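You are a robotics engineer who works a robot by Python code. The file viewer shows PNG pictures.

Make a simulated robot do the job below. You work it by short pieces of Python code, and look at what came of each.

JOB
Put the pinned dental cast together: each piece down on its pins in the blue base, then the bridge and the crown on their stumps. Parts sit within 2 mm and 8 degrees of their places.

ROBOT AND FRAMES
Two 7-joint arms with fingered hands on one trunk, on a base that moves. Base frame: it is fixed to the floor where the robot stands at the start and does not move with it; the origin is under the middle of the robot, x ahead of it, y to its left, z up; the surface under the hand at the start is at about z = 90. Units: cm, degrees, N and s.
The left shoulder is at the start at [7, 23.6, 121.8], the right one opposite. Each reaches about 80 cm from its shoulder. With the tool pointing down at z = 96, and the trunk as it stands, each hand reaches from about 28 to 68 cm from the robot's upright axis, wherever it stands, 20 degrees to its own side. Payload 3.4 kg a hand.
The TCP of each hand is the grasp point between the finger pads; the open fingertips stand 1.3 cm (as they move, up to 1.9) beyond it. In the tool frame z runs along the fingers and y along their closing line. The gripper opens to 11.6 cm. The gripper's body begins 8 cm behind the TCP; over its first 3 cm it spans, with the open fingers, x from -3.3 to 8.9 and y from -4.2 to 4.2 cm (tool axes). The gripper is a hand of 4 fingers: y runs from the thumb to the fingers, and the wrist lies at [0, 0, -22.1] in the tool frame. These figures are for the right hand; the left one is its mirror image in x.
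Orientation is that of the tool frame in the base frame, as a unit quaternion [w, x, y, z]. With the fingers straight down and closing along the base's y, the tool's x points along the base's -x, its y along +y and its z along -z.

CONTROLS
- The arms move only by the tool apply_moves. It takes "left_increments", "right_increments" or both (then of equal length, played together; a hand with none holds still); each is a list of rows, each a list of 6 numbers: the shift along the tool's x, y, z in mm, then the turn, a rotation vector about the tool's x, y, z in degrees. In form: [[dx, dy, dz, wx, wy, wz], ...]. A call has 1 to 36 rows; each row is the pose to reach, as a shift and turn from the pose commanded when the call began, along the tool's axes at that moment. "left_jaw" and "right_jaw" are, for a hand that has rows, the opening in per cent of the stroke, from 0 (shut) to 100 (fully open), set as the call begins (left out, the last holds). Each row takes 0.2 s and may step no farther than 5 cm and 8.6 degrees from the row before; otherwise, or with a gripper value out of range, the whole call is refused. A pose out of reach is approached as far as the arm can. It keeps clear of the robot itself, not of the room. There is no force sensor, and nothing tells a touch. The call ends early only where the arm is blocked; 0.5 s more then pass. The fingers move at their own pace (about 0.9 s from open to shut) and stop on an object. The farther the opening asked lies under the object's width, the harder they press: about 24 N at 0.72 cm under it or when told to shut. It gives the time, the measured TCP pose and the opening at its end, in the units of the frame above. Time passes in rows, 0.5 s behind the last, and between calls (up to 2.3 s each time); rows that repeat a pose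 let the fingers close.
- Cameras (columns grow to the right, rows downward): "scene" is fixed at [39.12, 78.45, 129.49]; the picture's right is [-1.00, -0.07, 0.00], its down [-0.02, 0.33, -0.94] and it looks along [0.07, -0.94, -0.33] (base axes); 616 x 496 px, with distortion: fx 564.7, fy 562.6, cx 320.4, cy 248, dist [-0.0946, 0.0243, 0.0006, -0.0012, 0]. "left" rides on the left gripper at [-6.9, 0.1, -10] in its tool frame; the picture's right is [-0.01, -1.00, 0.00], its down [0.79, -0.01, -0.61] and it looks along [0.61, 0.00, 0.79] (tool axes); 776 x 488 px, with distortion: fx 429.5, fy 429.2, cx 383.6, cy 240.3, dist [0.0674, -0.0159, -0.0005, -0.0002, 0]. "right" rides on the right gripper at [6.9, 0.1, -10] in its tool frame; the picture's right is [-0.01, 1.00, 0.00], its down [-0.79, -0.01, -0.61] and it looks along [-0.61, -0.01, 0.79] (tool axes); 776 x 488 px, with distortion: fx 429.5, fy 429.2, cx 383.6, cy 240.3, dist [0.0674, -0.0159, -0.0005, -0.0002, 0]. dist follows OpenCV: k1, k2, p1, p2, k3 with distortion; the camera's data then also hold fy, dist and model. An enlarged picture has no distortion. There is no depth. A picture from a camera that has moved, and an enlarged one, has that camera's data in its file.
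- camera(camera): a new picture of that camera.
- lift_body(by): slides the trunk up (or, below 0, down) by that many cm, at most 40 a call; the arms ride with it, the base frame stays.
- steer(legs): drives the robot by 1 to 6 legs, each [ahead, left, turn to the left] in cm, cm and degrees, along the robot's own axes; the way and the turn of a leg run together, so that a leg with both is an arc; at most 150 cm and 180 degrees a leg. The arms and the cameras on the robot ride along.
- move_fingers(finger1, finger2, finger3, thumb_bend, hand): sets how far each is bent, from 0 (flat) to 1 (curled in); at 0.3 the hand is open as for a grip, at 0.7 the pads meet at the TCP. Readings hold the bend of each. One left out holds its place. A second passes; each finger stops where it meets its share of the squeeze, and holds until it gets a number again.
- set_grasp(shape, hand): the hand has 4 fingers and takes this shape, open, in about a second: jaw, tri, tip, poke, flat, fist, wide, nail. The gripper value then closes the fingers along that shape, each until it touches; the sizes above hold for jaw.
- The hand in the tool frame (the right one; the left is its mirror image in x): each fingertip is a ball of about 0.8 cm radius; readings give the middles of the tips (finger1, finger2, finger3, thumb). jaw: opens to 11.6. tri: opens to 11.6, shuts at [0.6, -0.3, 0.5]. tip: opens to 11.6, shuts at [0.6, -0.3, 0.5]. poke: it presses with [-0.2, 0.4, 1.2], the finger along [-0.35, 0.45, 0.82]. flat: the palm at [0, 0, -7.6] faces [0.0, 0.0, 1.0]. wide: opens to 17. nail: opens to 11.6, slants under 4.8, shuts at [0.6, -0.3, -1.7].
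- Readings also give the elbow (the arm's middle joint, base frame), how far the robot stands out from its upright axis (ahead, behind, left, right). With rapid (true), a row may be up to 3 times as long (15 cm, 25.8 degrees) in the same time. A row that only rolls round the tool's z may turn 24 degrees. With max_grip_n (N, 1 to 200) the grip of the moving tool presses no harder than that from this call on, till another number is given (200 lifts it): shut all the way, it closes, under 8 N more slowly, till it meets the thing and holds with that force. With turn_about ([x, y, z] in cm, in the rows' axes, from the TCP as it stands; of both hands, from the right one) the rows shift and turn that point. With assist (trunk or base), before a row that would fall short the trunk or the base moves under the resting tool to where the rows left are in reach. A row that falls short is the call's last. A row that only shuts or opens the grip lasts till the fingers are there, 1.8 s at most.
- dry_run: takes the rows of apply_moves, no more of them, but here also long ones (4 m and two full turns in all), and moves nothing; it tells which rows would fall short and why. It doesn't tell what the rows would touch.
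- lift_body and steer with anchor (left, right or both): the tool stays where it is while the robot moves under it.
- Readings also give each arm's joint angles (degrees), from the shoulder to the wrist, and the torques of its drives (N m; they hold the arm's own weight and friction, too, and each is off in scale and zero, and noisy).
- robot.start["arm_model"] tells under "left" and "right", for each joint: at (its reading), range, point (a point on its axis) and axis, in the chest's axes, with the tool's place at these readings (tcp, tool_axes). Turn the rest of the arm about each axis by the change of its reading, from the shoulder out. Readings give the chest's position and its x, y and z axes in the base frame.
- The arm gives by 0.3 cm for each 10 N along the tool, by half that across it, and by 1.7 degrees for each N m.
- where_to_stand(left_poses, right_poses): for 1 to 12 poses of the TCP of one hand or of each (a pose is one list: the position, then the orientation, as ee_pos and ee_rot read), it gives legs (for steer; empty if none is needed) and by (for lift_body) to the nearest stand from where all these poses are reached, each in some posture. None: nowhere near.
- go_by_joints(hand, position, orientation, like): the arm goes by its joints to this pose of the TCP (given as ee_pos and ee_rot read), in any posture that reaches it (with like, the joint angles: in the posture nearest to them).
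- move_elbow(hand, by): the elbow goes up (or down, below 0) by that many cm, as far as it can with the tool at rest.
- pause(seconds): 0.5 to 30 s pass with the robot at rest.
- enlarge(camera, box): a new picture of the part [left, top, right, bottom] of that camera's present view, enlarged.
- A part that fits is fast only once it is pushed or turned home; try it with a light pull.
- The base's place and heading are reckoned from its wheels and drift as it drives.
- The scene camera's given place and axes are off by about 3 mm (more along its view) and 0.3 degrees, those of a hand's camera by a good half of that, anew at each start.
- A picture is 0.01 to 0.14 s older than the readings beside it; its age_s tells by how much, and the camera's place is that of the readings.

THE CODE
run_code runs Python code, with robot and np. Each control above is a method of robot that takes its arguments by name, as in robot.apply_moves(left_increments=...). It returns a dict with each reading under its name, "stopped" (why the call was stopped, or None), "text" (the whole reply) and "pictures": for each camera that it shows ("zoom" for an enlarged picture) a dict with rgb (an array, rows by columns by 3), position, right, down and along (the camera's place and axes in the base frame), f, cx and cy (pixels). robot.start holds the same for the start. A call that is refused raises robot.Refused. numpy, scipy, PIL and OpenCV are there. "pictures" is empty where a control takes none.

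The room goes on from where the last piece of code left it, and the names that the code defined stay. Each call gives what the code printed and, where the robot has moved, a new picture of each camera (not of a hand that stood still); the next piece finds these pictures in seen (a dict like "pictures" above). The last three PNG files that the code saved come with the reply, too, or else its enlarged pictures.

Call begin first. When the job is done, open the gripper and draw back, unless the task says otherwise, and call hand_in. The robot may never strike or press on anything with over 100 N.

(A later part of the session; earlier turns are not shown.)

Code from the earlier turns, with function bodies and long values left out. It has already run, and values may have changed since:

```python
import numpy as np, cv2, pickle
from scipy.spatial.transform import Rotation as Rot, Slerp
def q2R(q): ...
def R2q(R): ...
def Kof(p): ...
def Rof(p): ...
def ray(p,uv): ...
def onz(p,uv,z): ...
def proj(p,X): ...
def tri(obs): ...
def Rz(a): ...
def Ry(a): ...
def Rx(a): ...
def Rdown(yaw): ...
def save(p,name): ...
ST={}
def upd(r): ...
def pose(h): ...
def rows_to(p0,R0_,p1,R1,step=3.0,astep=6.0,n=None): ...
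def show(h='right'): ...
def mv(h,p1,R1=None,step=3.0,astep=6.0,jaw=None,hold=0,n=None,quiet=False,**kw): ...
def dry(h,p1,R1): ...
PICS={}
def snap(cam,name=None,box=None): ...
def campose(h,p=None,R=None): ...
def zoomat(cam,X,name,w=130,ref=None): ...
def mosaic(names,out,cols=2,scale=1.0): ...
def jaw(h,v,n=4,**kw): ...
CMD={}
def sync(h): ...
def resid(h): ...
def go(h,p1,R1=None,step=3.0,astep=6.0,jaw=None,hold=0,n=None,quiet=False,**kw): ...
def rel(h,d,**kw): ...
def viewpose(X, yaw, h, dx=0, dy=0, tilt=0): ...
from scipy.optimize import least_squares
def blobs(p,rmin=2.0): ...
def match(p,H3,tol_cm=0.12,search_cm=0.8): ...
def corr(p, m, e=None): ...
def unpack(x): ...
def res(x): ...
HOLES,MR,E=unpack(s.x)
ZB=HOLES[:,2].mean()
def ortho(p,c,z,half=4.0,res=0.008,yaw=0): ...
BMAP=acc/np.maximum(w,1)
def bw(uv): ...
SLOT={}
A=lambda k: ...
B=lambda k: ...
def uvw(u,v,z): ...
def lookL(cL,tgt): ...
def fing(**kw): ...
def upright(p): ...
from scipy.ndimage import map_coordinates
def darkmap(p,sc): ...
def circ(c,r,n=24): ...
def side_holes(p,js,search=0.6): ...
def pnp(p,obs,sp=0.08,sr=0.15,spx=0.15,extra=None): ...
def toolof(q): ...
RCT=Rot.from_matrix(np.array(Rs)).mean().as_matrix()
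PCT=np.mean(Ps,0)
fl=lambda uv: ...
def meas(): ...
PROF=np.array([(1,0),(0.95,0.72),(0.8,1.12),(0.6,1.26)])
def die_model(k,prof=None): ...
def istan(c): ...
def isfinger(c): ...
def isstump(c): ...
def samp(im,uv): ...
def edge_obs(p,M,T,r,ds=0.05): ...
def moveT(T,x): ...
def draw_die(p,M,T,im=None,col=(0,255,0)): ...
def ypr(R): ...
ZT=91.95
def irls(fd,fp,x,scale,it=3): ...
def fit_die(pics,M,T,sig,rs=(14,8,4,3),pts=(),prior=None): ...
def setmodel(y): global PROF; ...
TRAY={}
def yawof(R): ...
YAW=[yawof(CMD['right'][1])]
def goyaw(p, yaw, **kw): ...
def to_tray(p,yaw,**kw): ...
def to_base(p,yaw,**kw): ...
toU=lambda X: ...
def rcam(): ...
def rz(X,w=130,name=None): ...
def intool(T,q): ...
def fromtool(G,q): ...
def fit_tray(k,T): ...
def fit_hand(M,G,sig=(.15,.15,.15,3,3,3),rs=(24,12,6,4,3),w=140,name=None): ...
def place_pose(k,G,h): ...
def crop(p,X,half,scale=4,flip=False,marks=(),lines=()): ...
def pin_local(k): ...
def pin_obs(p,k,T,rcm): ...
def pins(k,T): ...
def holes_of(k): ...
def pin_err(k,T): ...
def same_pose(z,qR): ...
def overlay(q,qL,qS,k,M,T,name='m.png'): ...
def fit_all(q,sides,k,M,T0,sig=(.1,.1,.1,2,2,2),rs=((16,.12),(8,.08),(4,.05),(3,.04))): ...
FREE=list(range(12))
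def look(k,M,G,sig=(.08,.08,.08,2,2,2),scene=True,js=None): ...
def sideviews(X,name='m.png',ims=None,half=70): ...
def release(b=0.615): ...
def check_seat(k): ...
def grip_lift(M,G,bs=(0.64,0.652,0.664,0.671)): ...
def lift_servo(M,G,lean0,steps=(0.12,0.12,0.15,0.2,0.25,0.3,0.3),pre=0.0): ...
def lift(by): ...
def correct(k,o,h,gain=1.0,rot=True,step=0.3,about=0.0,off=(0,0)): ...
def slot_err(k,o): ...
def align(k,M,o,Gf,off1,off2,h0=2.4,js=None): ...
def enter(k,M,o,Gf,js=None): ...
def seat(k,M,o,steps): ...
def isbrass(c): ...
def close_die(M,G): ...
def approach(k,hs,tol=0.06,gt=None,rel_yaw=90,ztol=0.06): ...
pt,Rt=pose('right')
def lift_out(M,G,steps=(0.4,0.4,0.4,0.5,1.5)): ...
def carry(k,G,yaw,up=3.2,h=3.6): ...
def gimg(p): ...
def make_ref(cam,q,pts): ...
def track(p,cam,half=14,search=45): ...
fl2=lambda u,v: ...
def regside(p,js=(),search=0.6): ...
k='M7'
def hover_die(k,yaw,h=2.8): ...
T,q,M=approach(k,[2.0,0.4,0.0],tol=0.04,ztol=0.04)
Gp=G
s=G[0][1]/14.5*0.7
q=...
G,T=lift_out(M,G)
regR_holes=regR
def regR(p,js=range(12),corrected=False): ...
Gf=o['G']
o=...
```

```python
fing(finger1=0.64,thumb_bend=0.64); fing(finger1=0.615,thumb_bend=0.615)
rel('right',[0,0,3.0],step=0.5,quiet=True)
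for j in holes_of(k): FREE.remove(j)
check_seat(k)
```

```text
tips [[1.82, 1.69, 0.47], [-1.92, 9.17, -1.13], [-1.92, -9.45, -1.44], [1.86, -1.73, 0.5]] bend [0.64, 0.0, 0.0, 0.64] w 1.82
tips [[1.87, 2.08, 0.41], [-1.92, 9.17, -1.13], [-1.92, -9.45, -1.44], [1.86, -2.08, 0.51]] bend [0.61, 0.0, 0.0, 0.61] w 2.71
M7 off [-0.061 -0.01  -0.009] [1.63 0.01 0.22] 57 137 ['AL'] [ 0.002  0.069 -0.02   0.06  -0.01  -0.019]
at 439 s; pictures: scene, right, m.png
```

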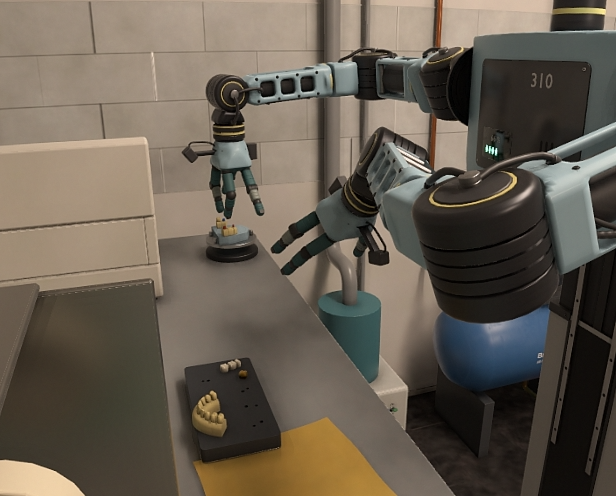

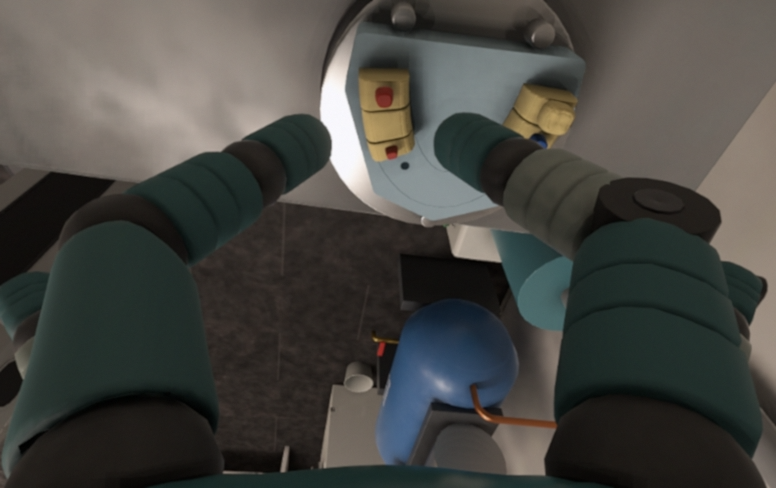

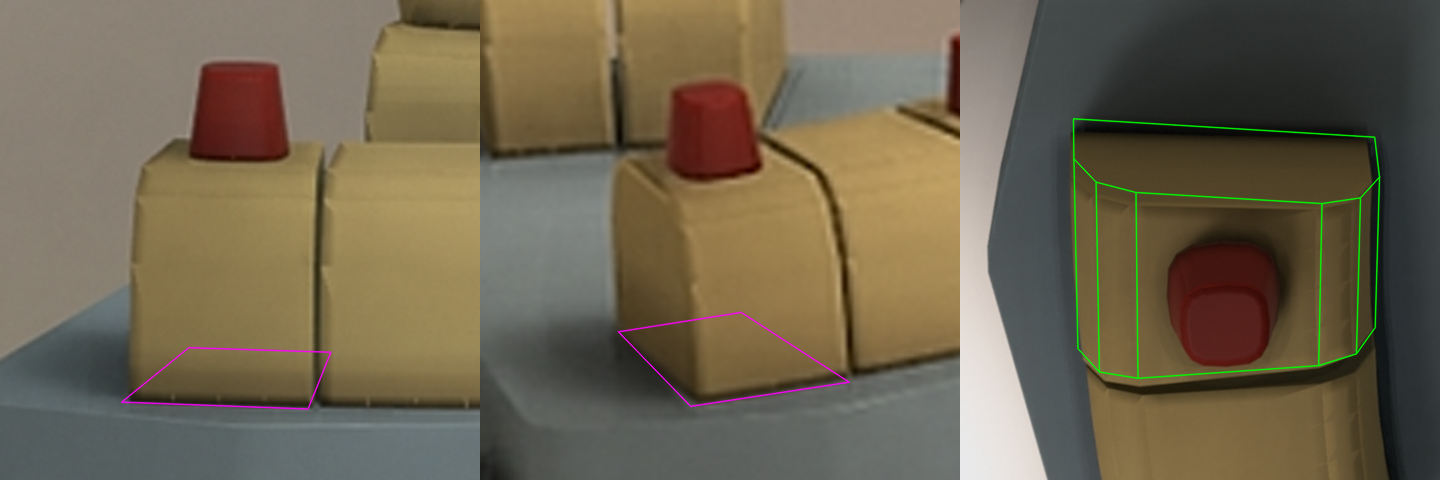

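```python
from scipy.interpolate import splprep,splev
from scipy.spatial import cKDTree
def ridge(P,n=120):
    tck,_=splprep(np.array(P,float).T,s=30); u=np.linspace(0.02,0.98,n); C=np.array(splev(u,tck)).T; D=np.array(splev(u,tck,der=1)).T; D/=np.linalg.norm(D,axis=1)[:,None]; N=D[:,::-1]*[1,-1]
    d=np.arange(-9,9.1,0.25); V=map_coordinates(cv2.GaussianBlur(BMAP.astype(np.float32),(0,0),1),[C[:,1,None]+N[:,1,None]*d,C[:,0,None]+N[:,0,None]*d],order=1)
    return C+N*d[V.argmin(1)][:,None]
OUTER=bw(ridge([(235,250),(195,303),(160,360),(132,425),(113,495),(104,565),(116,650),(148,730),(198,795),(262,843),(340,880),(420,900),(500,911),(580,913),(654,910)]))
INNER=bw(ridge([(402,381),(372,422),(347,465),(328,515),(319,560),(321,600),(335,628),(370,658),(420,681),(480,695),(560,700),(632,697)],70))
def cline(x,t):
    L=np.c_[-x[3]*np.abs(t)**2-x[4]*np.abs(t)**3-x[5]*t**4,t]; return L@Rz(x[2])[:2,:2].T+x[:2]
tt=np.linspace(-2.9,2.9,3000)
def fr(x):
    tr=cKDTree(cline(x,tt)); return np.r_[tr.query(OUTER)[0]-0.85,tr.query(INNER)[0]-0.85]
s=least_squares(fr,[63.87,-30.08,205.7,0.35,0,0.01]); XA=s.x; print(XA,np.abs(s.fun).max(),np.std(s.fun))
ends=[bw([(235,250),(402,381)]),bw([(654,910),(632,697)])]
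tr=cKDTree(cline(XA,tt)); te=[tt[tr.query(e.mean(0))[1]] for e in ends]; print(te)
b,s_=HOLES[0],HOLES[1]; cA=(b+s_)/2; aA=np.degrees(np.arctan2(*(b-s_)[[1,0]]))
toA=lambda P:((np.c_[P,np.full(len(P),ZB)]-cA)@Rz(aA))[:,:2]
ts=np.linspace(te[0],te[1],41); C=cline(XA,ts); D=cline(XA,ts+1e-4)-C; D/=np.linalg.norm(D,axis=1)[:,None]; N=D[:,::-1]*[1,-1]
if N[20]@(C[20]-cA[:2])<0: N=-N
Co,Ci=toA(C+0.85*N),toA(C-0.85*N); print(Co[0],toA(ends[0]),Co[-1],toA(ends[1]))
SLOT['A']=dict(c=cA,a=aA,sp=np.linalg.norm(b-s_),fp=np.r_[Co,Ci[::-1]]); APEX=np.r_[toA(XA[None,:2])[0],0]; AXA=XA[2]-aA; print('apex',APEX,'axis',AXA)
def arch_model():
    full=np.r_[PROF,(PROF*[-1,1])[::-1]]; n=len(full); S_=len(Co)
    V=np.array([np.r_[(o+i)/2+t*(o-i)/2,h] for o,i in zip(Co,Ci) for t,h in full]); idx=lambda s,i:s*n+i%n
    F=[[idx(0,i) for i in range(n)],[idx(S_-1,i) for i in range(n)]]; Nn=[]
    mid=lambda s:np.r_[(Co[s]+Ci[s])/2,0.6]
    Nn+=[mid(0)-mid(1),mid(S_-1)-mid(S_-2)]; fid=lambda s,i:2+s*n+i%n
    for s in range(S_-1):
        for i in range(n):
            f=[idx(s,i),idx(s,i+1),idx(s+1,i+1),idx(s+1,i)]; P=V[f]; nn=np.linalg.svd(P-P.mean(0))[2][2]; F.append(f); Nn.append(nn if nn@(P.mean(0)-(mid(s)+mid(s+1))/2)>0 else -nn)
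    Nn=np.array(Nn); Nn/=np.linalg.norm(Nn,axis=1)[:,None]; Ed=[]
    for i in range(n): Ed+=[(idx(0,i),idx(0,i+1),0,fid(0,i),True),(idx(S_-1,i),idx(S_-1,i+1),1,fid(S_-2,i),True)]
    for s in range(S_-1):
        for i in (0,1,2,5,6,7): Ed.append((idx(s,i),idx(s+1,i),fid(s,i-1),fid(s,i),False))
    return dict(V=V,F=F,N=Nn,E=Ed,k='A')
src=open('lib8.py').read(); src=src[src.index('def edge_obs'):src.index('def moveT')]
src=src.replace("if nn@(uv.mean(0)-cuv)<0: nn=-nn","if nn@(uv.mean(0)-proj(p,V[M['F'][f if vis[f]>vis[g] else g]].mean(0)))<0: nn=-nn")
src=src.replace("s=s[(s*L>0.05)&((1-s)*L>0.05)]","s=s[(s*L>0.05)&((1-s)*L>0.05)] if (sharp or M['k']!='A') else s[::2]")
exec(src)
_dm=die_model
def die_model(k,prof=None): return arch_model() if k=='A' else _dm(k)
M=die_model('A'); tz=corr(PICS['t0z'],MR)
P=onz(tz,np.array([(425,245),(659,255)],float),ZT)[:,:2]   # outer corners: short end, long end
for a,b in((Co[0],Co[-1]),(Co[-1],Co[0])):
    ang=np.degrees(np.arctan2(*(P[1]-P[0])[::-1])-np.arctan2(*(b-a)[::-1])); t=np.r_[P.mean(0),ZT]-Rz(ang)@np.r_[(a+b)/2,0]
    print(ang%360,toU(t+Rz(ang)@APEX))
    if toU(t+Rz(ang)@APEX)[0]>62: TA=(t,Rz(ang))
ims=[]
for p in(tz,B('arch')):
    T,inf=fit_die([p],M,TA,[.2,.2,.05,.2,.2,3],rs=(30,16,8,4,3)); print(T[0],ypr(T[1]),inf['inl'],inf['n'],inf['med']); ims.append(draw_die(p,M,T))
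mosaic(ims,'m.png')
```

```text
[ 63.868 -30.088 205.984   0.339  -0.029   0.022] 0.019206630548192494 0.0051778390347906175
[np.float64(-2.186362120706902), np.float64(2.4687229076358785)]
[ 3.069 -0.746] [[ 3.066 -0.76 ]
 [ 1.438 -1.242]] [-3.162 -0.411] [[-3.179 -0.433]
 [-1.688 -1.277]]
apex [0.399 1.155 0.   ] axis 80.57959084640557
292.82808013474755 [63.148  5.016 91.95 ]
112.82808013474758 [59.685  5.923 91.95 ]
[54.808 29.092 92.082] [-65.24   0.07  -0.3 ] 226 258 0.47
[55.041 28.975 92.085] [-65.59  -0.42  -0.22] 149 164 0.28
at 439 s; pictures: m.png
```

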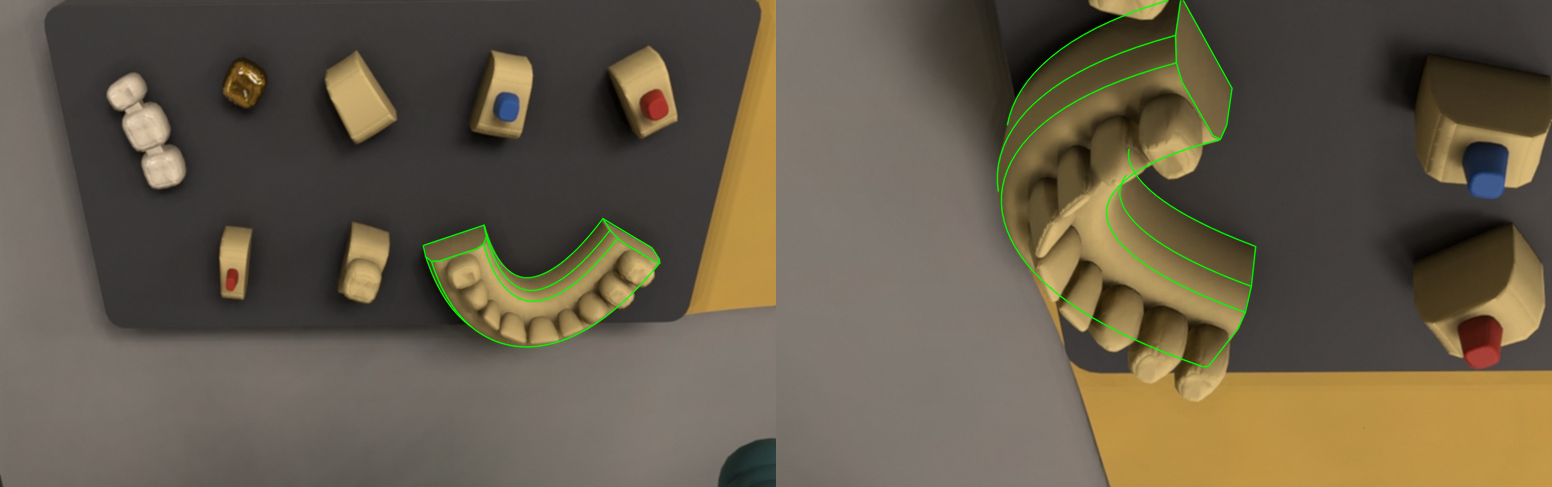

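```python
TILT=[np.eye(3)]
def goyaw(p,yaw,**kw):
    y0=YAW[0]; p0=CMD['right'][0].copy(); n=max(1,int(np.ceil(abs(yaw-y0)/150)))
    for i in range(1,n+1):
        go('right',p0+(np.array(p)-p0)*i/n,Rdown(y0+(yaw-y0)*i/n)@TILT[0],**kw); YAW[0]=y0+(yaw-y0)*i/n
PC=np.array([1.9,0,0.5]); LA=APEX+[0,0,0.835]
def fit_arch(T,sig=(.2,.2,.1,.3,.3,2),rs=(24,12,6,4,3)):
    q=rz(T[0]+[0,0,0.7],330); T2,inf=fit_die([q],M,T,sig,rs=rs); return T2,inf,q
def approach_arch(hs,tol=0.05,ztol=0.05):
    for h in hs:
        for it in range(5):
            T2,inf,q=fit_arch(TA); pt,Rt=toolof(q); err=T2[0]+T2[1]@LA+[0,0,h]-(pt+Rt@PC)
            dy=(ypr(T2[1])[0]+AXA-90-yawof(Rt)+90)%180-90
            assert inf['inl']>50 and np.linalg.norm(T2[0]-TA[0])<0.6,(inf,T2[0])
            if np.linalg.norm(err[:2])<(tol if h==hs[-1] else 0.1) and abs(err[2])<(ztol if h==hs[-1] else 0.15) and abs(dy)<1.0 or it==4: break
            R1=Rz(dy)@CMD['right'][1] if abs(dy)>0.7 else CMD['right'][1]
            go('right',CMD['right'][0]+err*(0.75 if np.linalg.norm(err)<0.2 else 1)+(CMD['right'][1]-R1)@PC,R1,step=0.5,hold=1,quiet=True)
        print('h',h,'err',err.round(2),'dyaw',round(dy,1),'arch',T2[0].round(2),ypr(T2[1]),inf['inl'],inf['n'],inf['med'])
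    return T2,q
k='A'; TA=(np.array([54.9,29.05,ZT]),Rz(-65.5))
rel('right',[0,0,3],quiet=True); fing(finger1=0.61,thumb_bend=0.61)
TILT[0]=Rx(8.6); R_=Rdown(285)@TILT[0]
to_tray(TA[0]+TA[1]@LA+[0,0,3.4]-R_@PC-resid('right')[0]*[1,1,0]*0.6,285)
T,q=approach_arch([2.8],tol=0.1,ztol=0.15); save(draw_die(q,M,T),'fit.png')
pt,Rt=pose('right'); print([toU(pt+Rt@np.array(t)).round(1).tolist() for t in ST['right_fingertips']],toU(pt+Rt@PCT))
```

```text
tips [[1.87, 2.08, 0.41], [-1.92, 9.17, -1.13], [-1.92, -9.45, -1.44], [1.86, -2.08, 0.51]] bend [0.61, 0.0, 0.0, 0.61] w 2.76
time: 447.7
left_ee_pos: [45.53, -2.26, 100.88]
left_ee_rot: [0.162, 0.838, -0.396, 0.339]
left_grip_width: 11.58
left_shape: jaw
left_bend: [0.3, 0.3, 0.3, 0.3]
left_fingertips: [[-2.01, 6.62, 0.51], [1.9, 6.61, 0.55], [1.89, -6.59, 0.58], [-1.92, -6.55, 0.47]]
left_joint angles: [71.3, 7.1, -94.2, 114.3, -137.7, 56.3, 132.3]
left_joint torques: [7.71, -1.42, 5.98, 1.62, -0.4, -0.55, -0.06]
left_elbow: [29.85, 39.49, 116.97]
right_ee_pos: [56.4, 27.94, 102.59]
right_ee_rot: [-0.042, 0.607, 0.791, -0.06]
right_grip_width: 2.76
right_shape: fingers
right_bend: [0.61, 0.0, 0.0, 0.61]
right_fingertips: [[1.87, 2.08, 0.41], [-1.92, 9.17, -1.13], [-1.92, -9.45, -1.44], [1.86, -2.08, 0.51]]
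right_joint angles: [83.8, -5.4, -79.3, 44.6, -95.6, 98.1, -122.4]
right_joint torques: [17.0, 0.07, 3.66, 1.2, 0.1, -0.03, -0.13]
right_elbow: [47.22, 0.59, 123.49]
right joints allow a turn about the tool's z of: [290.0, -40.0]
trunk travel left (down, up): [-76.3, 17.7]
robot x, y, heading: [8.68, 4.09, 23.0]
stands out: [63.2, 26.3, 30.3, 29.3]
chest position: [9.29, 4.51, 125.98]
chest axes: [[0.9214, 0.3886, -0.0031], [-0.3886, 0.9214, -0.0002], [0.0028, 0.0014, 1.0]]
Traceback (most recent call last):
  File "code82", line 24, in <module>
    to_tray(TA[0]+TA[1]@LA+[0,0,3.4]-R_@PC-resid('right')[0]*[1,1,0]*0.6,285)
    ~~~~~~~^^^^^^^^^^^^^^^^^^^^^^^^^^^^^^^^^^^^^^^^^^^^^^^^^^^^^^^^^^^^^^^^^^
  File "code26", line 16, in to_tray
    goyaw([c[0],c[1],106],y0,quiet=True,**kw); goyaw(W1,y0+(yaw-y0)*0.4,quiet=True,**kw); goyaw(W2,y0+(yaw-y0)*0.7,quiet=True,**kw); goyaw([p[0],p[1],103],yaw,quiet=True,**kw); goyaw(p,yaw,hold=2,**kw)
                                                                                                                                     ~~~~~^^^^^^^^^^^^^^^^^^^^^^^^^^^^^^^^^^^^^
  File "code82", line 6, in goyaw
    go('right',p0+(np.array(p)-p0)*i/n,Rdown(y0+(yaw-y0)*i/n)@TILT[0],**kw); YAW[0]=y0+(yaw-y0)*i/n
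    ~~^^^^^^^^^^^^^^^^^^^^^^^^^^^^^^^^^^^^^^^^^^^^^^^^^^^^^^^^^^^^^^^^^^^^^
RuntimeError: fell short
at 448 s; pictures: scene, right
```

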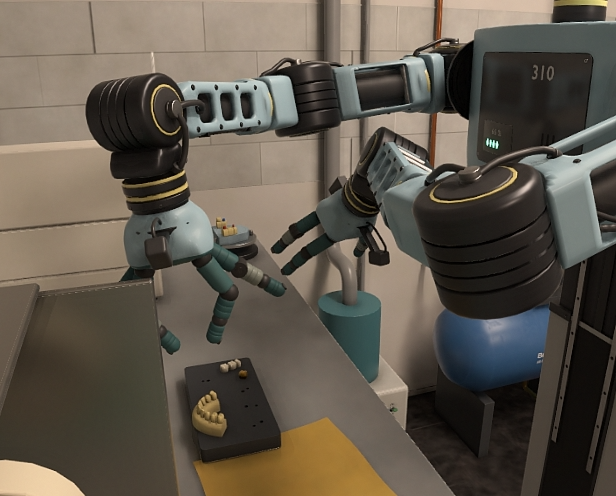

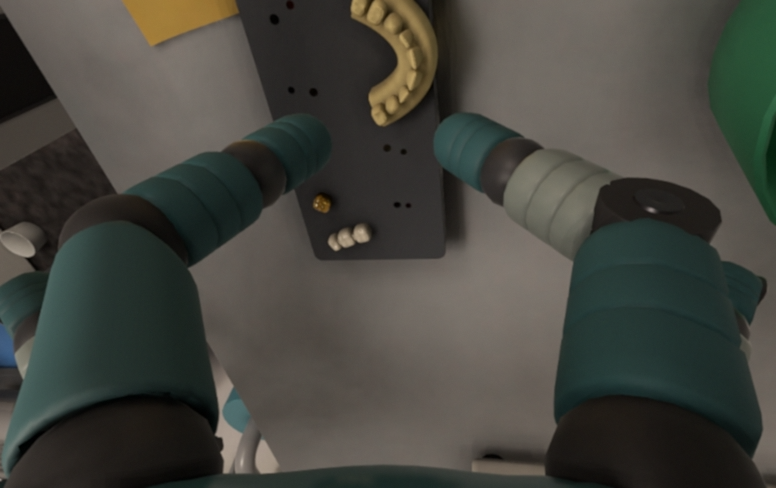

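```python
print(resid('right'),CMD['right'][0])
CMD['right']=(pose('right')[0],CMD['right'][1]); YAW[0]=285
p_=TA[0]+TA[1]@LA+[0,0,3.4]-R_@PC
print(dry('right',p_-[0,0,3.4],R_))
goyaw(p_,285,hold=2)
T,q=approach_arch([2.8],tol=0.1,ztol=0.15); save(draw_die(q,M,T),'fit.png')
pt,Rt=pose('right'); print([toU(pt+Rt@np.array(t)).round(1).tolist() for t in ST['right_fingertips']],toU(pt+Rt@PCT))
```

```text
(array([-0.234,  0.681, -0.41 ]), array([-0.301, -0.294,  0.024])) [ 56.634  27.259 103.   ]
every row is in reach
right fingertips at the last pose, as now bent (base frame): [[58.4, 29.4, 92.5], [66.4, 27.6, 93.1], [48.6, 22.8, 96.1], [54.4, 28.3, 93.1]]
right cmd [56.681 27.35  96.679] ypr [-75.    0.   -8.6] res [ 0.19 -0.27 -0.02] [-0.32 -0.13  0.02] w 2.76 J [78.4, -4.8, -82.2, 43.3, -97.6, 92.4, -124.5]
h 2.8 err [-0.1  -0.   -0.08] dyaw 0.1 arch [54.99 29.15 92.29] [-63.92   0.65   0.3 ] 133 142 0.39
[[65.4, 4.6, 95.6], [72.1, 0.0, 96.1], [53.9, 2.2, 99.2], [61.3, 5.1, 96.1]] [ 65.464   9.622 106.261]
at 450 s; pictures: scene, right, fit.png
```

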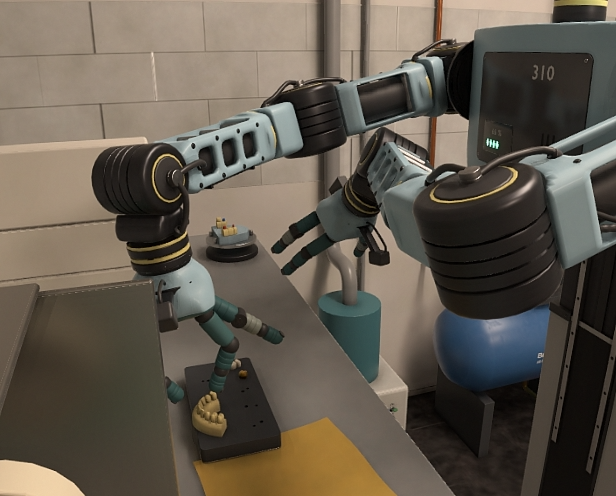

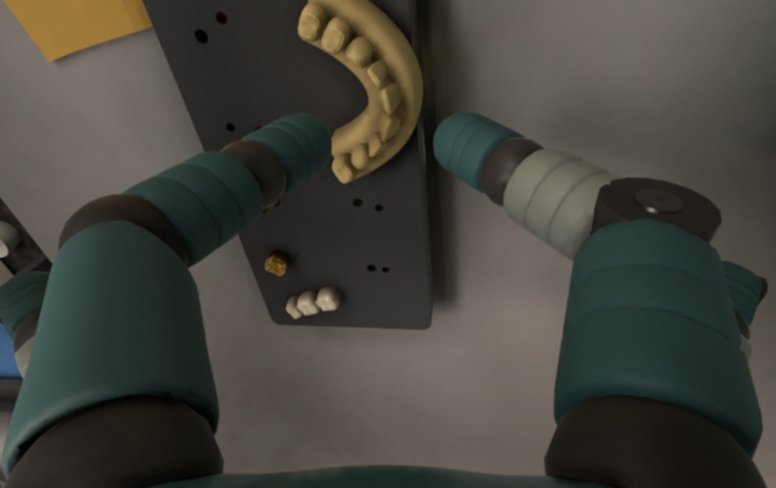

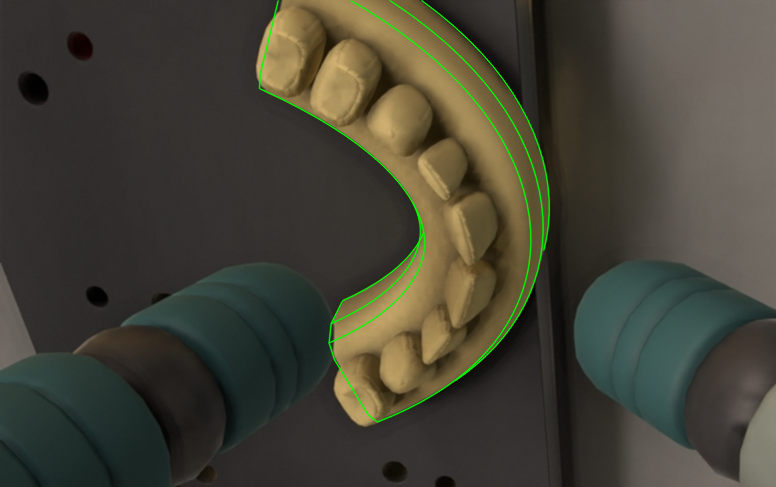

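```python
def tray_z(q,pairs):
    b=blobs(q); out=[]
    for kk in pairs:
        c,a=TRAY[kk]; d=Rz(a)[:,0]*SLOT[kk]['sp']/2; uv=proj(q,np.array([c+d,c-d])); mid=uv.mean(0); best=None
        for i in range(len(b)):
            for j in range(len(b)):
                e=np.linalg.norm((b[i,:2]-b[j,:2])-(uv[0]-uv[1]))+0.1*np.linalg.norm((b[i,:2]+b[j,:2])/2-mid)
                if i!=j and(best is None or e<best[0]): best=(e,i,j)
        if best is None or best[0]>12: continue
        P=onz(q,b[[best[1],best[2]],:2],ZT); sp=np.linalg.norm(P[0]-P[1]); zc=q['position'][2]
        out.append((kk,round(zc-(zc-ZT)*SLOT[kk]['sp']/1.002/sp,3)))
    return out
for kk in('N7','P5','M7','N6'): print(tray_z(rz(TRAY[kk][0],130),[kk]))
Co0,Ci0=Co.copy(),Ci.copy()
for dl in(0,0.02,0.04):
    w=(Co0-Ci0)/1.7*dl; Co,Ci=Co0+w,Ci0-w; M=die_model('A')
    for p in(tz,B('arch'),q):
        T,inf=fit_die([p],M,(TA[0]+[0.1,0.05,0],Rz(-64.8)),[.3,.3,.3,.1,.1,3],rs=(24,12,6,4,3,3)); print(dl,T[0],ypr(T[1]),inf['inl'],inf['n'],inf['med'],inf['sd'][2].round(3))
```

```text
[('N7', np.float64(92.111))]
[('P5', np.float64(92.119))]
[('M7', np.float64(92.051))]
[]
0 [54.796 29.078 92.126] [-65.29  -0.01  -0.08] 224 257 0.41 0.022
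0 [55.042 28.973 92.089] [-65.53  -0.19  -0.07] 147 162 0.38 0.015
0 [54.983 29.15  92.319] [-63.77   0.15   0.05] 112 144 0.39 0.015
0.02 [54.82  29.112 92.042] [-65.34   0.02  -0.07] 221 260 0.26 0.022
0.02 [55.019 29.073 91.999] [-65.62  -0.03  -0.09] 153 168 0.42 0.015
0.02 [54.989 29.048 92.068] [-64.39   0.    -0.  ] 134 141 0.18 0.017
0.04 [54.844 29.147 91.954] [-65.4    0.05  -0.05] 212 263 0.44 0.022
0.04 [54.996 29.174 91.908] [-65.75   0.17  -0.06] 136 167 0.67 0.016
0.04 [54.994 28.954 91.833] [-64.76  -0.17  -0.06] 125 141 0.37 0.019
at 450 s; pictures: 999_zoom.png, 1000_zoom.png, 1001_zoom.png
```

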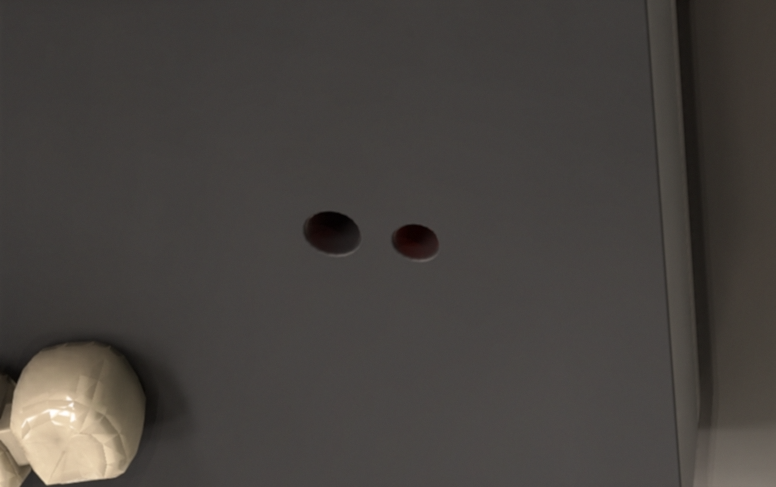

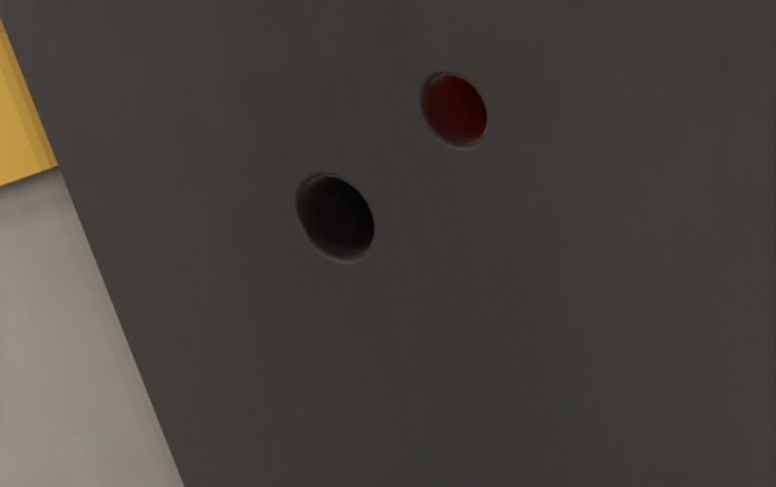

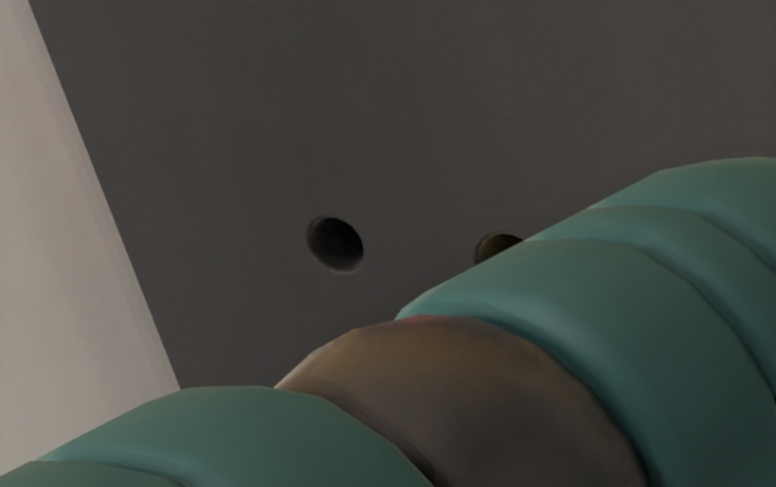

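```python
w=(Co0-Ci0)/1.7*0.02; Co,Ci=Co0+w,Ci0-w; M=die_model('A')
TA=(np.array([54.95,29.08,ZT+0.05]),Rz(-64.6))
T,q=approach_arch([1.5,0.5,0.0],tol=0.045,ztol=0.05); G=intool(T,q); Gp=G; print(G[0]+G[1]@LA)
save(draw_die(q,M,T),'fit.png'); z=zoomat('scene',T[0]+[0,0,1],'S0z',w=110)
```

```text
h 1.5 err [0.03 0.09 0.05] dyaw 0.1 arch [55.1  29.09 92.1 ] [-63.97  -0.22   0.03] 126 135 0.35
h 0.5 err [-0.04 -0.03 -0.03] dyaw -0.5 arch [54.95 29.   91.91] [-64.64  -0.03  -0.08] 116 124 0.2
h 0.0 err [0.01 0.04 0.03] dyaw 0.1 arch [55.06 29.01 92.18] [-63.06  -0.05  -0.11] 86 126 0.49
[1.932 0.016 0.471]
at 456 s; pictures: scene, right, fit.png, S0z.png
```

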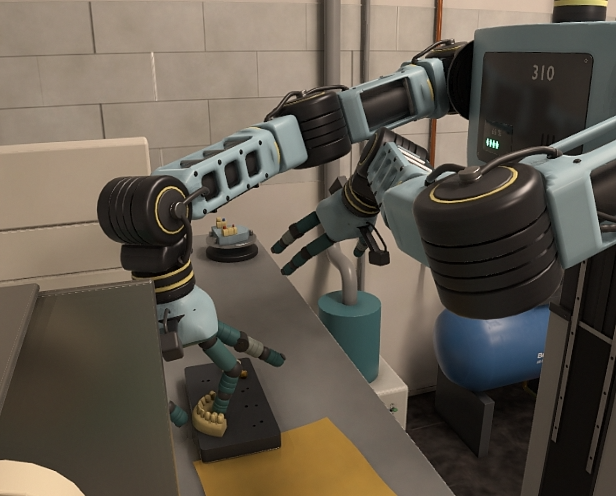

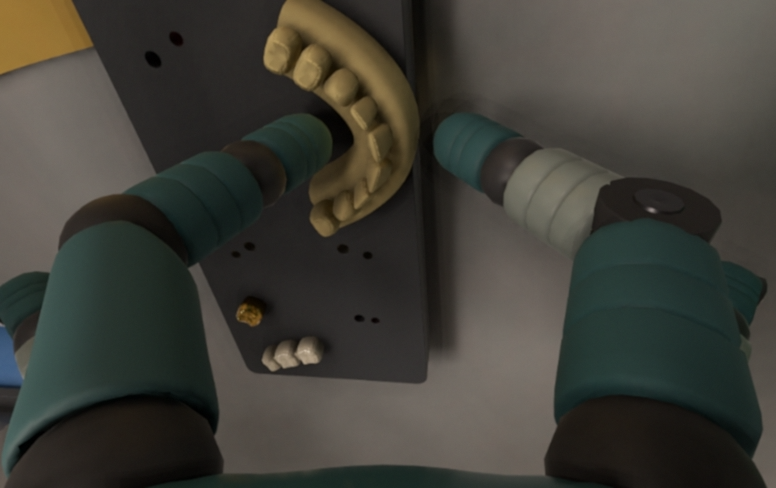

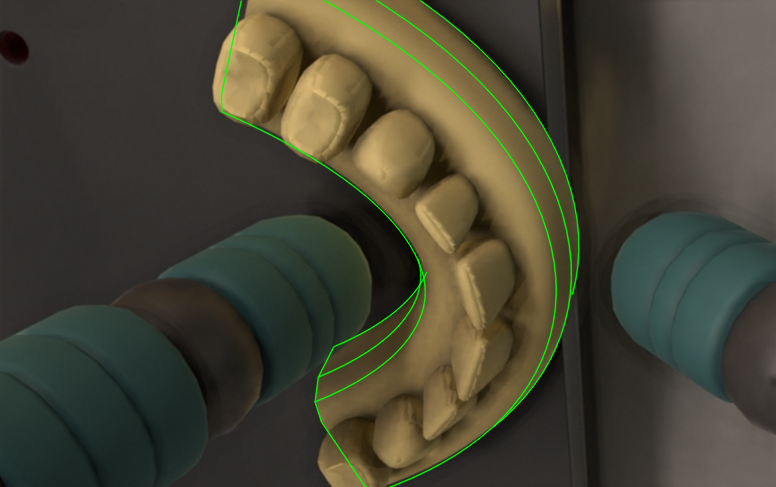

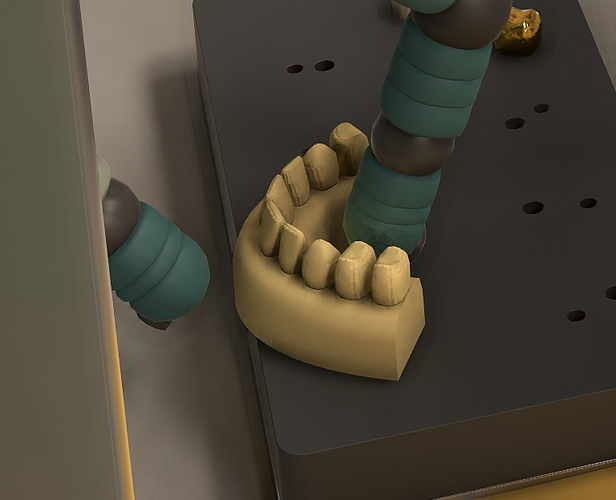

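```python
T,inf=fit_die([q],M,(np.array([55.0,29.05,92.02]),Rz(-64.4)),[.2,.2,.02,.1,.1,0.15],rs=(16,8,4,3)); G=intool(T,q); print(T[0],ypr(T[1]),inf['inl'],inf['n'],inf['med'],G[0]+G[1]@LA)
lib15=r'''
def toolcam(z):
    q=dict(z); q.pop('flt',None); q['position']=PCT; q['right'],q['down'],q['along']=RCT.T; return q
class Tracker:
    def __init__(s,box,G,pts,half=16):
        s.box=box; s.q=toolcam(snap('right',None,box)); s.g=gimg(s.q); s.G=G; s.half=half; s.L=[]
        for uv,h in pts:
            v=G[1].T@ray(s.q,np.array(uv,float)); o=G[1].T@(PCT-G[0]); s.L.append((np.array(uv,float),o+v*(h-o[2])/v[2]))
    def __call__(s,search=40,sig=(.2,.2,.2,4,4,4),say=True):
        q=toolcam(snap('right',None,s.box)); g=gimg(q); X=[];U=[]; h=s.half
        for uv,P in s.L:
            t=cv2.getRectSubPix(s.g,(2*h+1,)*2,tuple(float(a) for a in uv)); S_=cv2.getRectSubPix(g,(2*(h+search)+1,)*2,tuple(float(a) for a in uv))
            C=cv2.matchTemplate(S_,t,cv2.TM_CCOEFF_NORMED); _,m,_,l=cv2.minMaxLoc(C)
            if m<0.7 or min(l)<1 or max(l)>2*search-1: continue
            a=C[l[1]-1:l[1]+2,l[0]-1:l[0]+2].astype(float)
            d=np.array([(a[1,0]-a[1,2])/(2*(a[1,0]-2*a[1,1]+a[1,2])),(a[0,1]-a[2,1])/(2*(a[0,1]-2*a[1,1]+a[2,1]))]); X.append(P); U.append(uv+np.array(l)-search+d)
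        s.last=q
        if len(X)<3: print('lost',len(X)); return None
        X=np.array(X);U=np.array(U); sig=np.array(sig,float); c=s.G[0]+s.G[1]@s.cen
        def mv_(x):
            R=Rot.from_rotvec(x[3:],degrees=True).as_matrix(); return c+x[:3]+R@(s.G[0]-c),R@s.G[1]
        def f(x): t,R=mv_(x); return (proj(q,X@R.T+t)-U).ravel()
        x=least_squares(lambda x:np.r_[f(x)/3,x/sig],np.zeros(6),loss='soft_l1',x_scale=sig).x
        x=irls(lambda x:f(x)/0.7,lambda x:x/sig,x,sig).x
        if say: print('  moved in hand',x[:3].round(3),'deg',x[3:].round(2),'n',len(X),'med',np.median(abs(f(x))).round(2))
        s.x=x; return mv_(x)
'''
open('lib15.py','w').write(lib15); exec(lib15)
ABOX=[215,20,555,240]
z=snap('right',None,ABOX); zq=toolcam(z)
pl=[onz(q,np.array(uv,float),T[0][2]+h) for uv,h in [((225,100),1.9),((262,62),2.0),((300,120),2.0),((330,95),2.0),((385,172),2.1),((425,205),2.0),((452,245),2.0),((462,258),2.1),((480,325),2.1),((468,395),2.1),((428,435),2.0),((385,455),2.0),((325,455),2.0),((320,402),1.13),((515,300),1.4),((297,65),1.5),((368,100),1.5)]]
pt,Rt=toolof(q); pts=[(proj(zq,Rt.T@(P-pt)),P[2]-T[0][2]) for P in pl]
TK=Tracker(ABOX,G,pts); TK.cen=LA
for b1,bt in ((0.63,0.63),(0.64,0.64),(0.648,0.648)):
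    fing(finger1=b1,thumb_bend=bt); TK()
im=TK.last['rgb'].copy()
for uv,_ in pts: cv2.circle(im,(int(uv[0]),int(uv[1])),3,(255,0,255),1)
save(im,'fit.png'); z=zoomat('scene',T[0]+[0,0,1],'S0z',w=110)
```

```text
[55.088 28.946 92.058] [-64.46  -0.03   0.03] 120 129 0.23 [1.829 0.029 0.593]
tips [[1.9, 1.77, 0.54], [-1.92, 9.17, -1.13], [-1.92, -9.45, -1.44], [1.93, -1.83, 0.47]] bend [0.63, 0.0, 0.0, 0.63] w 2.13
  moved in hand [ 0.044 -0.019  0.01 ] deg [ 0.05 -0.24  0.09] n 17 med 0.09
tips [[1.94, 1.69, 0.47], [-1.92, 9.17, -1.13], [-1.92, -9.45, -1.44], [1.87, -1.67, 0.51]] bend [0.64, 0.0, 0.0, 0.64] w 1.9
  moved in hand [ 0.047 -0.013 -0.005] deg [-0.14 -0.12  0.1 ] n 17 med 0.12
tips [[1.94, 1.69, 0.47], [-1.92, 9.17, -1.13], [-1.92, -9.45, -1.44], [1.87, -1.67, 0.51]] bend [0.64, 0.0, 0.0, 0.64] w 1.89
  moved in hand [ 0.043 -0.017  0.004] deg [ 0.   -0.22  0.08] n 17 med 0.11
at 459 s; pictures: scene, right, fit.png, S0z.png
```

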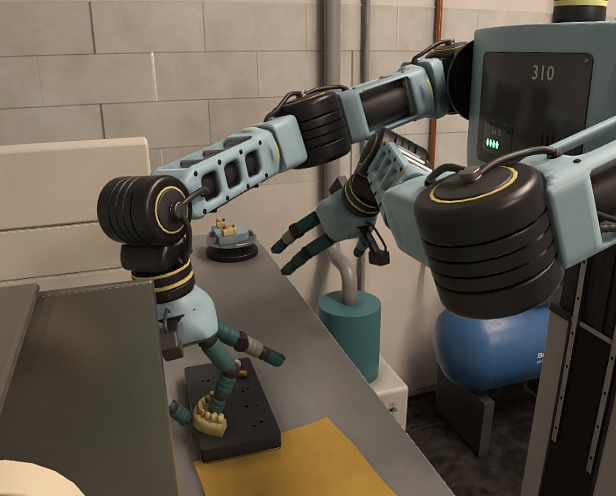

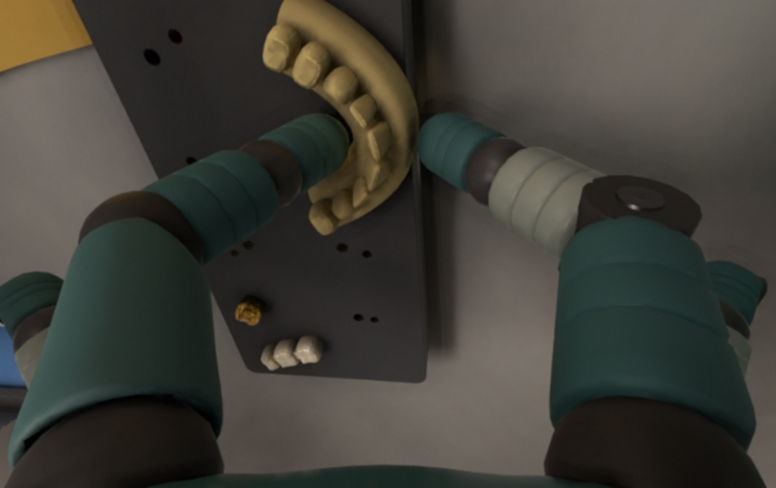

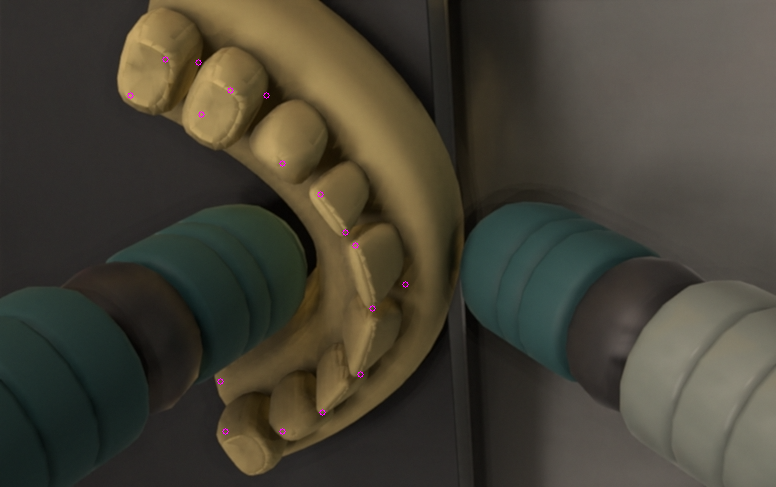

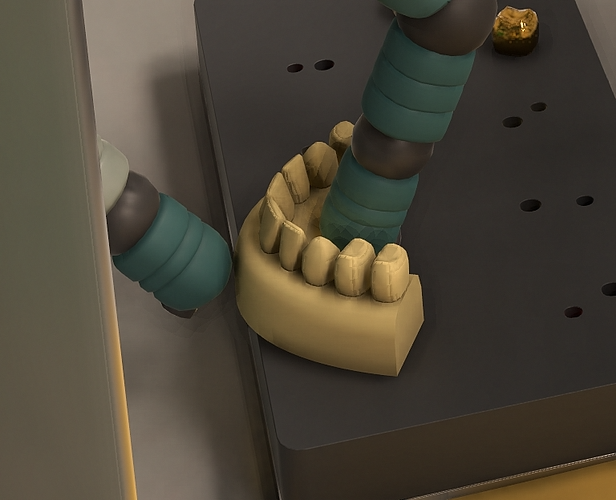

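```python
lift(-0.08); TK()
for b1,bt in ((0.651,0.651),(0.663,0.662)):
    fing(finger1=b1,thumb_bend=bt); TK()
lift(0.4); TK(); x1=TK.x.copy()
upd(robot.pause(seconds=3)); TK(); print(ST['right_fingertips'])
save(TK.last,'fit.png'); z=zoomat('scene',T[0]+[0,0,1],'S0z',w=110)
```

```text
moved in hand [ 0.025  0.007 -0.088] deg [-0.03 -0.23  0.08] n 17 med 0.21
tips [[1.91, 1.49, 0.49], [-1.92, 9.17, -1.13], [-1.92, -9.45, -1.44], [1.9, -1.59, 0.47]] bend [0.65, 0.0, 0.0, 0.65] w 1.55
  moved in hand [ 0.02  -0.061 -0.054] deg [-0.05 -0.12  1.01] n 17 med 0.18
tips [[1.9, 1.55, 0.54], [-1.92, 9.17, -1.13], [-1.92, -9.45, -1.44], [1.91, -1.28, 0.5]] bend [0.65, 0.0, 0.0, 0.67] w 1.32
  moved in hand [-0.009  0.078 -0.032] deg [ 0.06 -0.15  1.32] n 17 med 0.16
  moved in hand [-0.007  0.103  0.06 ] deg [1.62 0.   1.3 ] n 17 med 0.23
  moved in hand [-0.011  0.118  0.059] deg [1.86 0.04 1.35] n 17 med 0.34
[[1.91, 1.58, 0.69], [-1.92, 9.17, -1.13], [-1.92, -9.45, -1.44], [1.91, -1.28, 0.5]]
at 465 s; pictures: scene, right, left, fit.png, S0z.png
```

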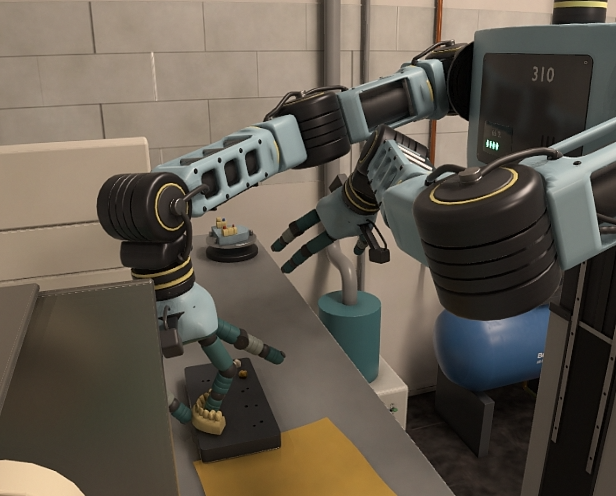

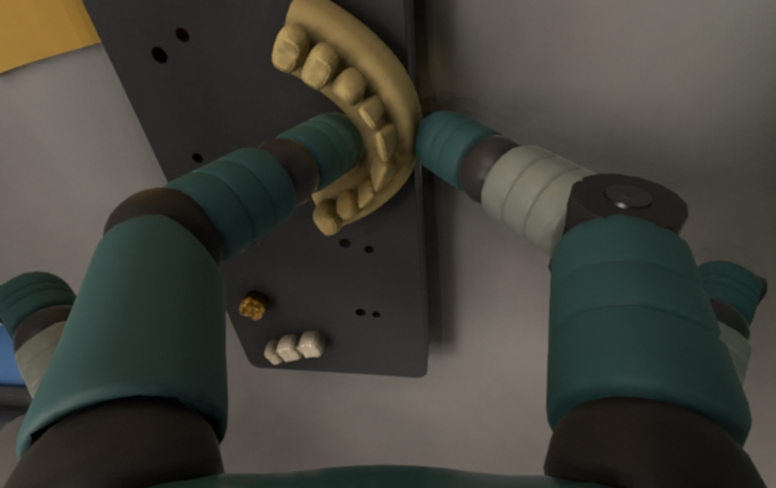

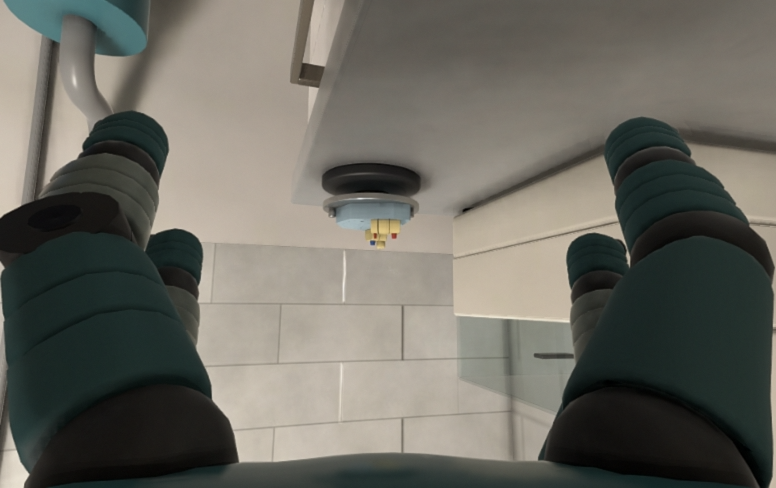

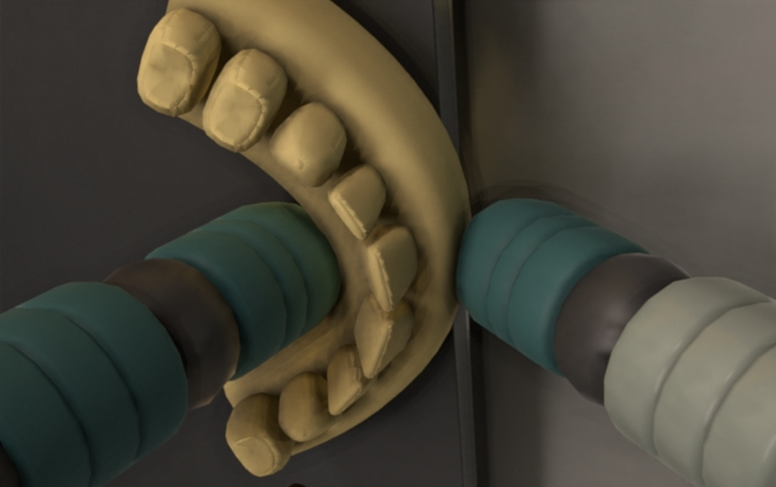

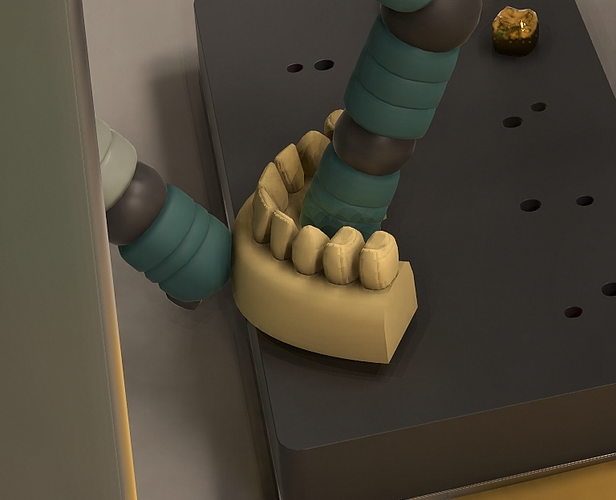

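```python
tot=0.32
for by in (0.3,0.3,0.3,0.3):
    lift(by); tot+=by; Gn=TK()
    if Gn is None or TK.x[2]>0.25 or abs(TK.x[3])>6: break
upd(robot.pause(seconds=3)); Gn=TK(); print(tot,ST['right_fingertips'])
save(TK.last,'fit.png'); z=zoomat('scene',T[0]+[0,0,1],'S0z',w=110)
```

```text
moved in hand [-0.009  0.115  0.064] deg [2.   0.06 1.45] n 17 med 0.31
  moved in hand [-0.009  0.136  0.058] deg [ 1.64 -0.67  1.16] n 17 med 0.34
  moved in hand [-0.009  0.14   0.058] deg [1.81 0.18 1.44] n 17 med 0.45
  moved in hand [-0.006  0.139  0.057] deg [ 1.59 -0.47  1.24] n 17 med 0.42
  moved in hand [-0.005  0.139  0.055] deg [ 1.6  -0.47  1.25] n 17 med 0.45
1.52 [[1.91, 1.58, 0.69], [-1.92, 9.17, -1.13], [-1.92, -9.45, -1.44], [1.91, -1.28, 0.5]]
at 472 s; pictures: scene, right, left, fit.png, S0z.png
```

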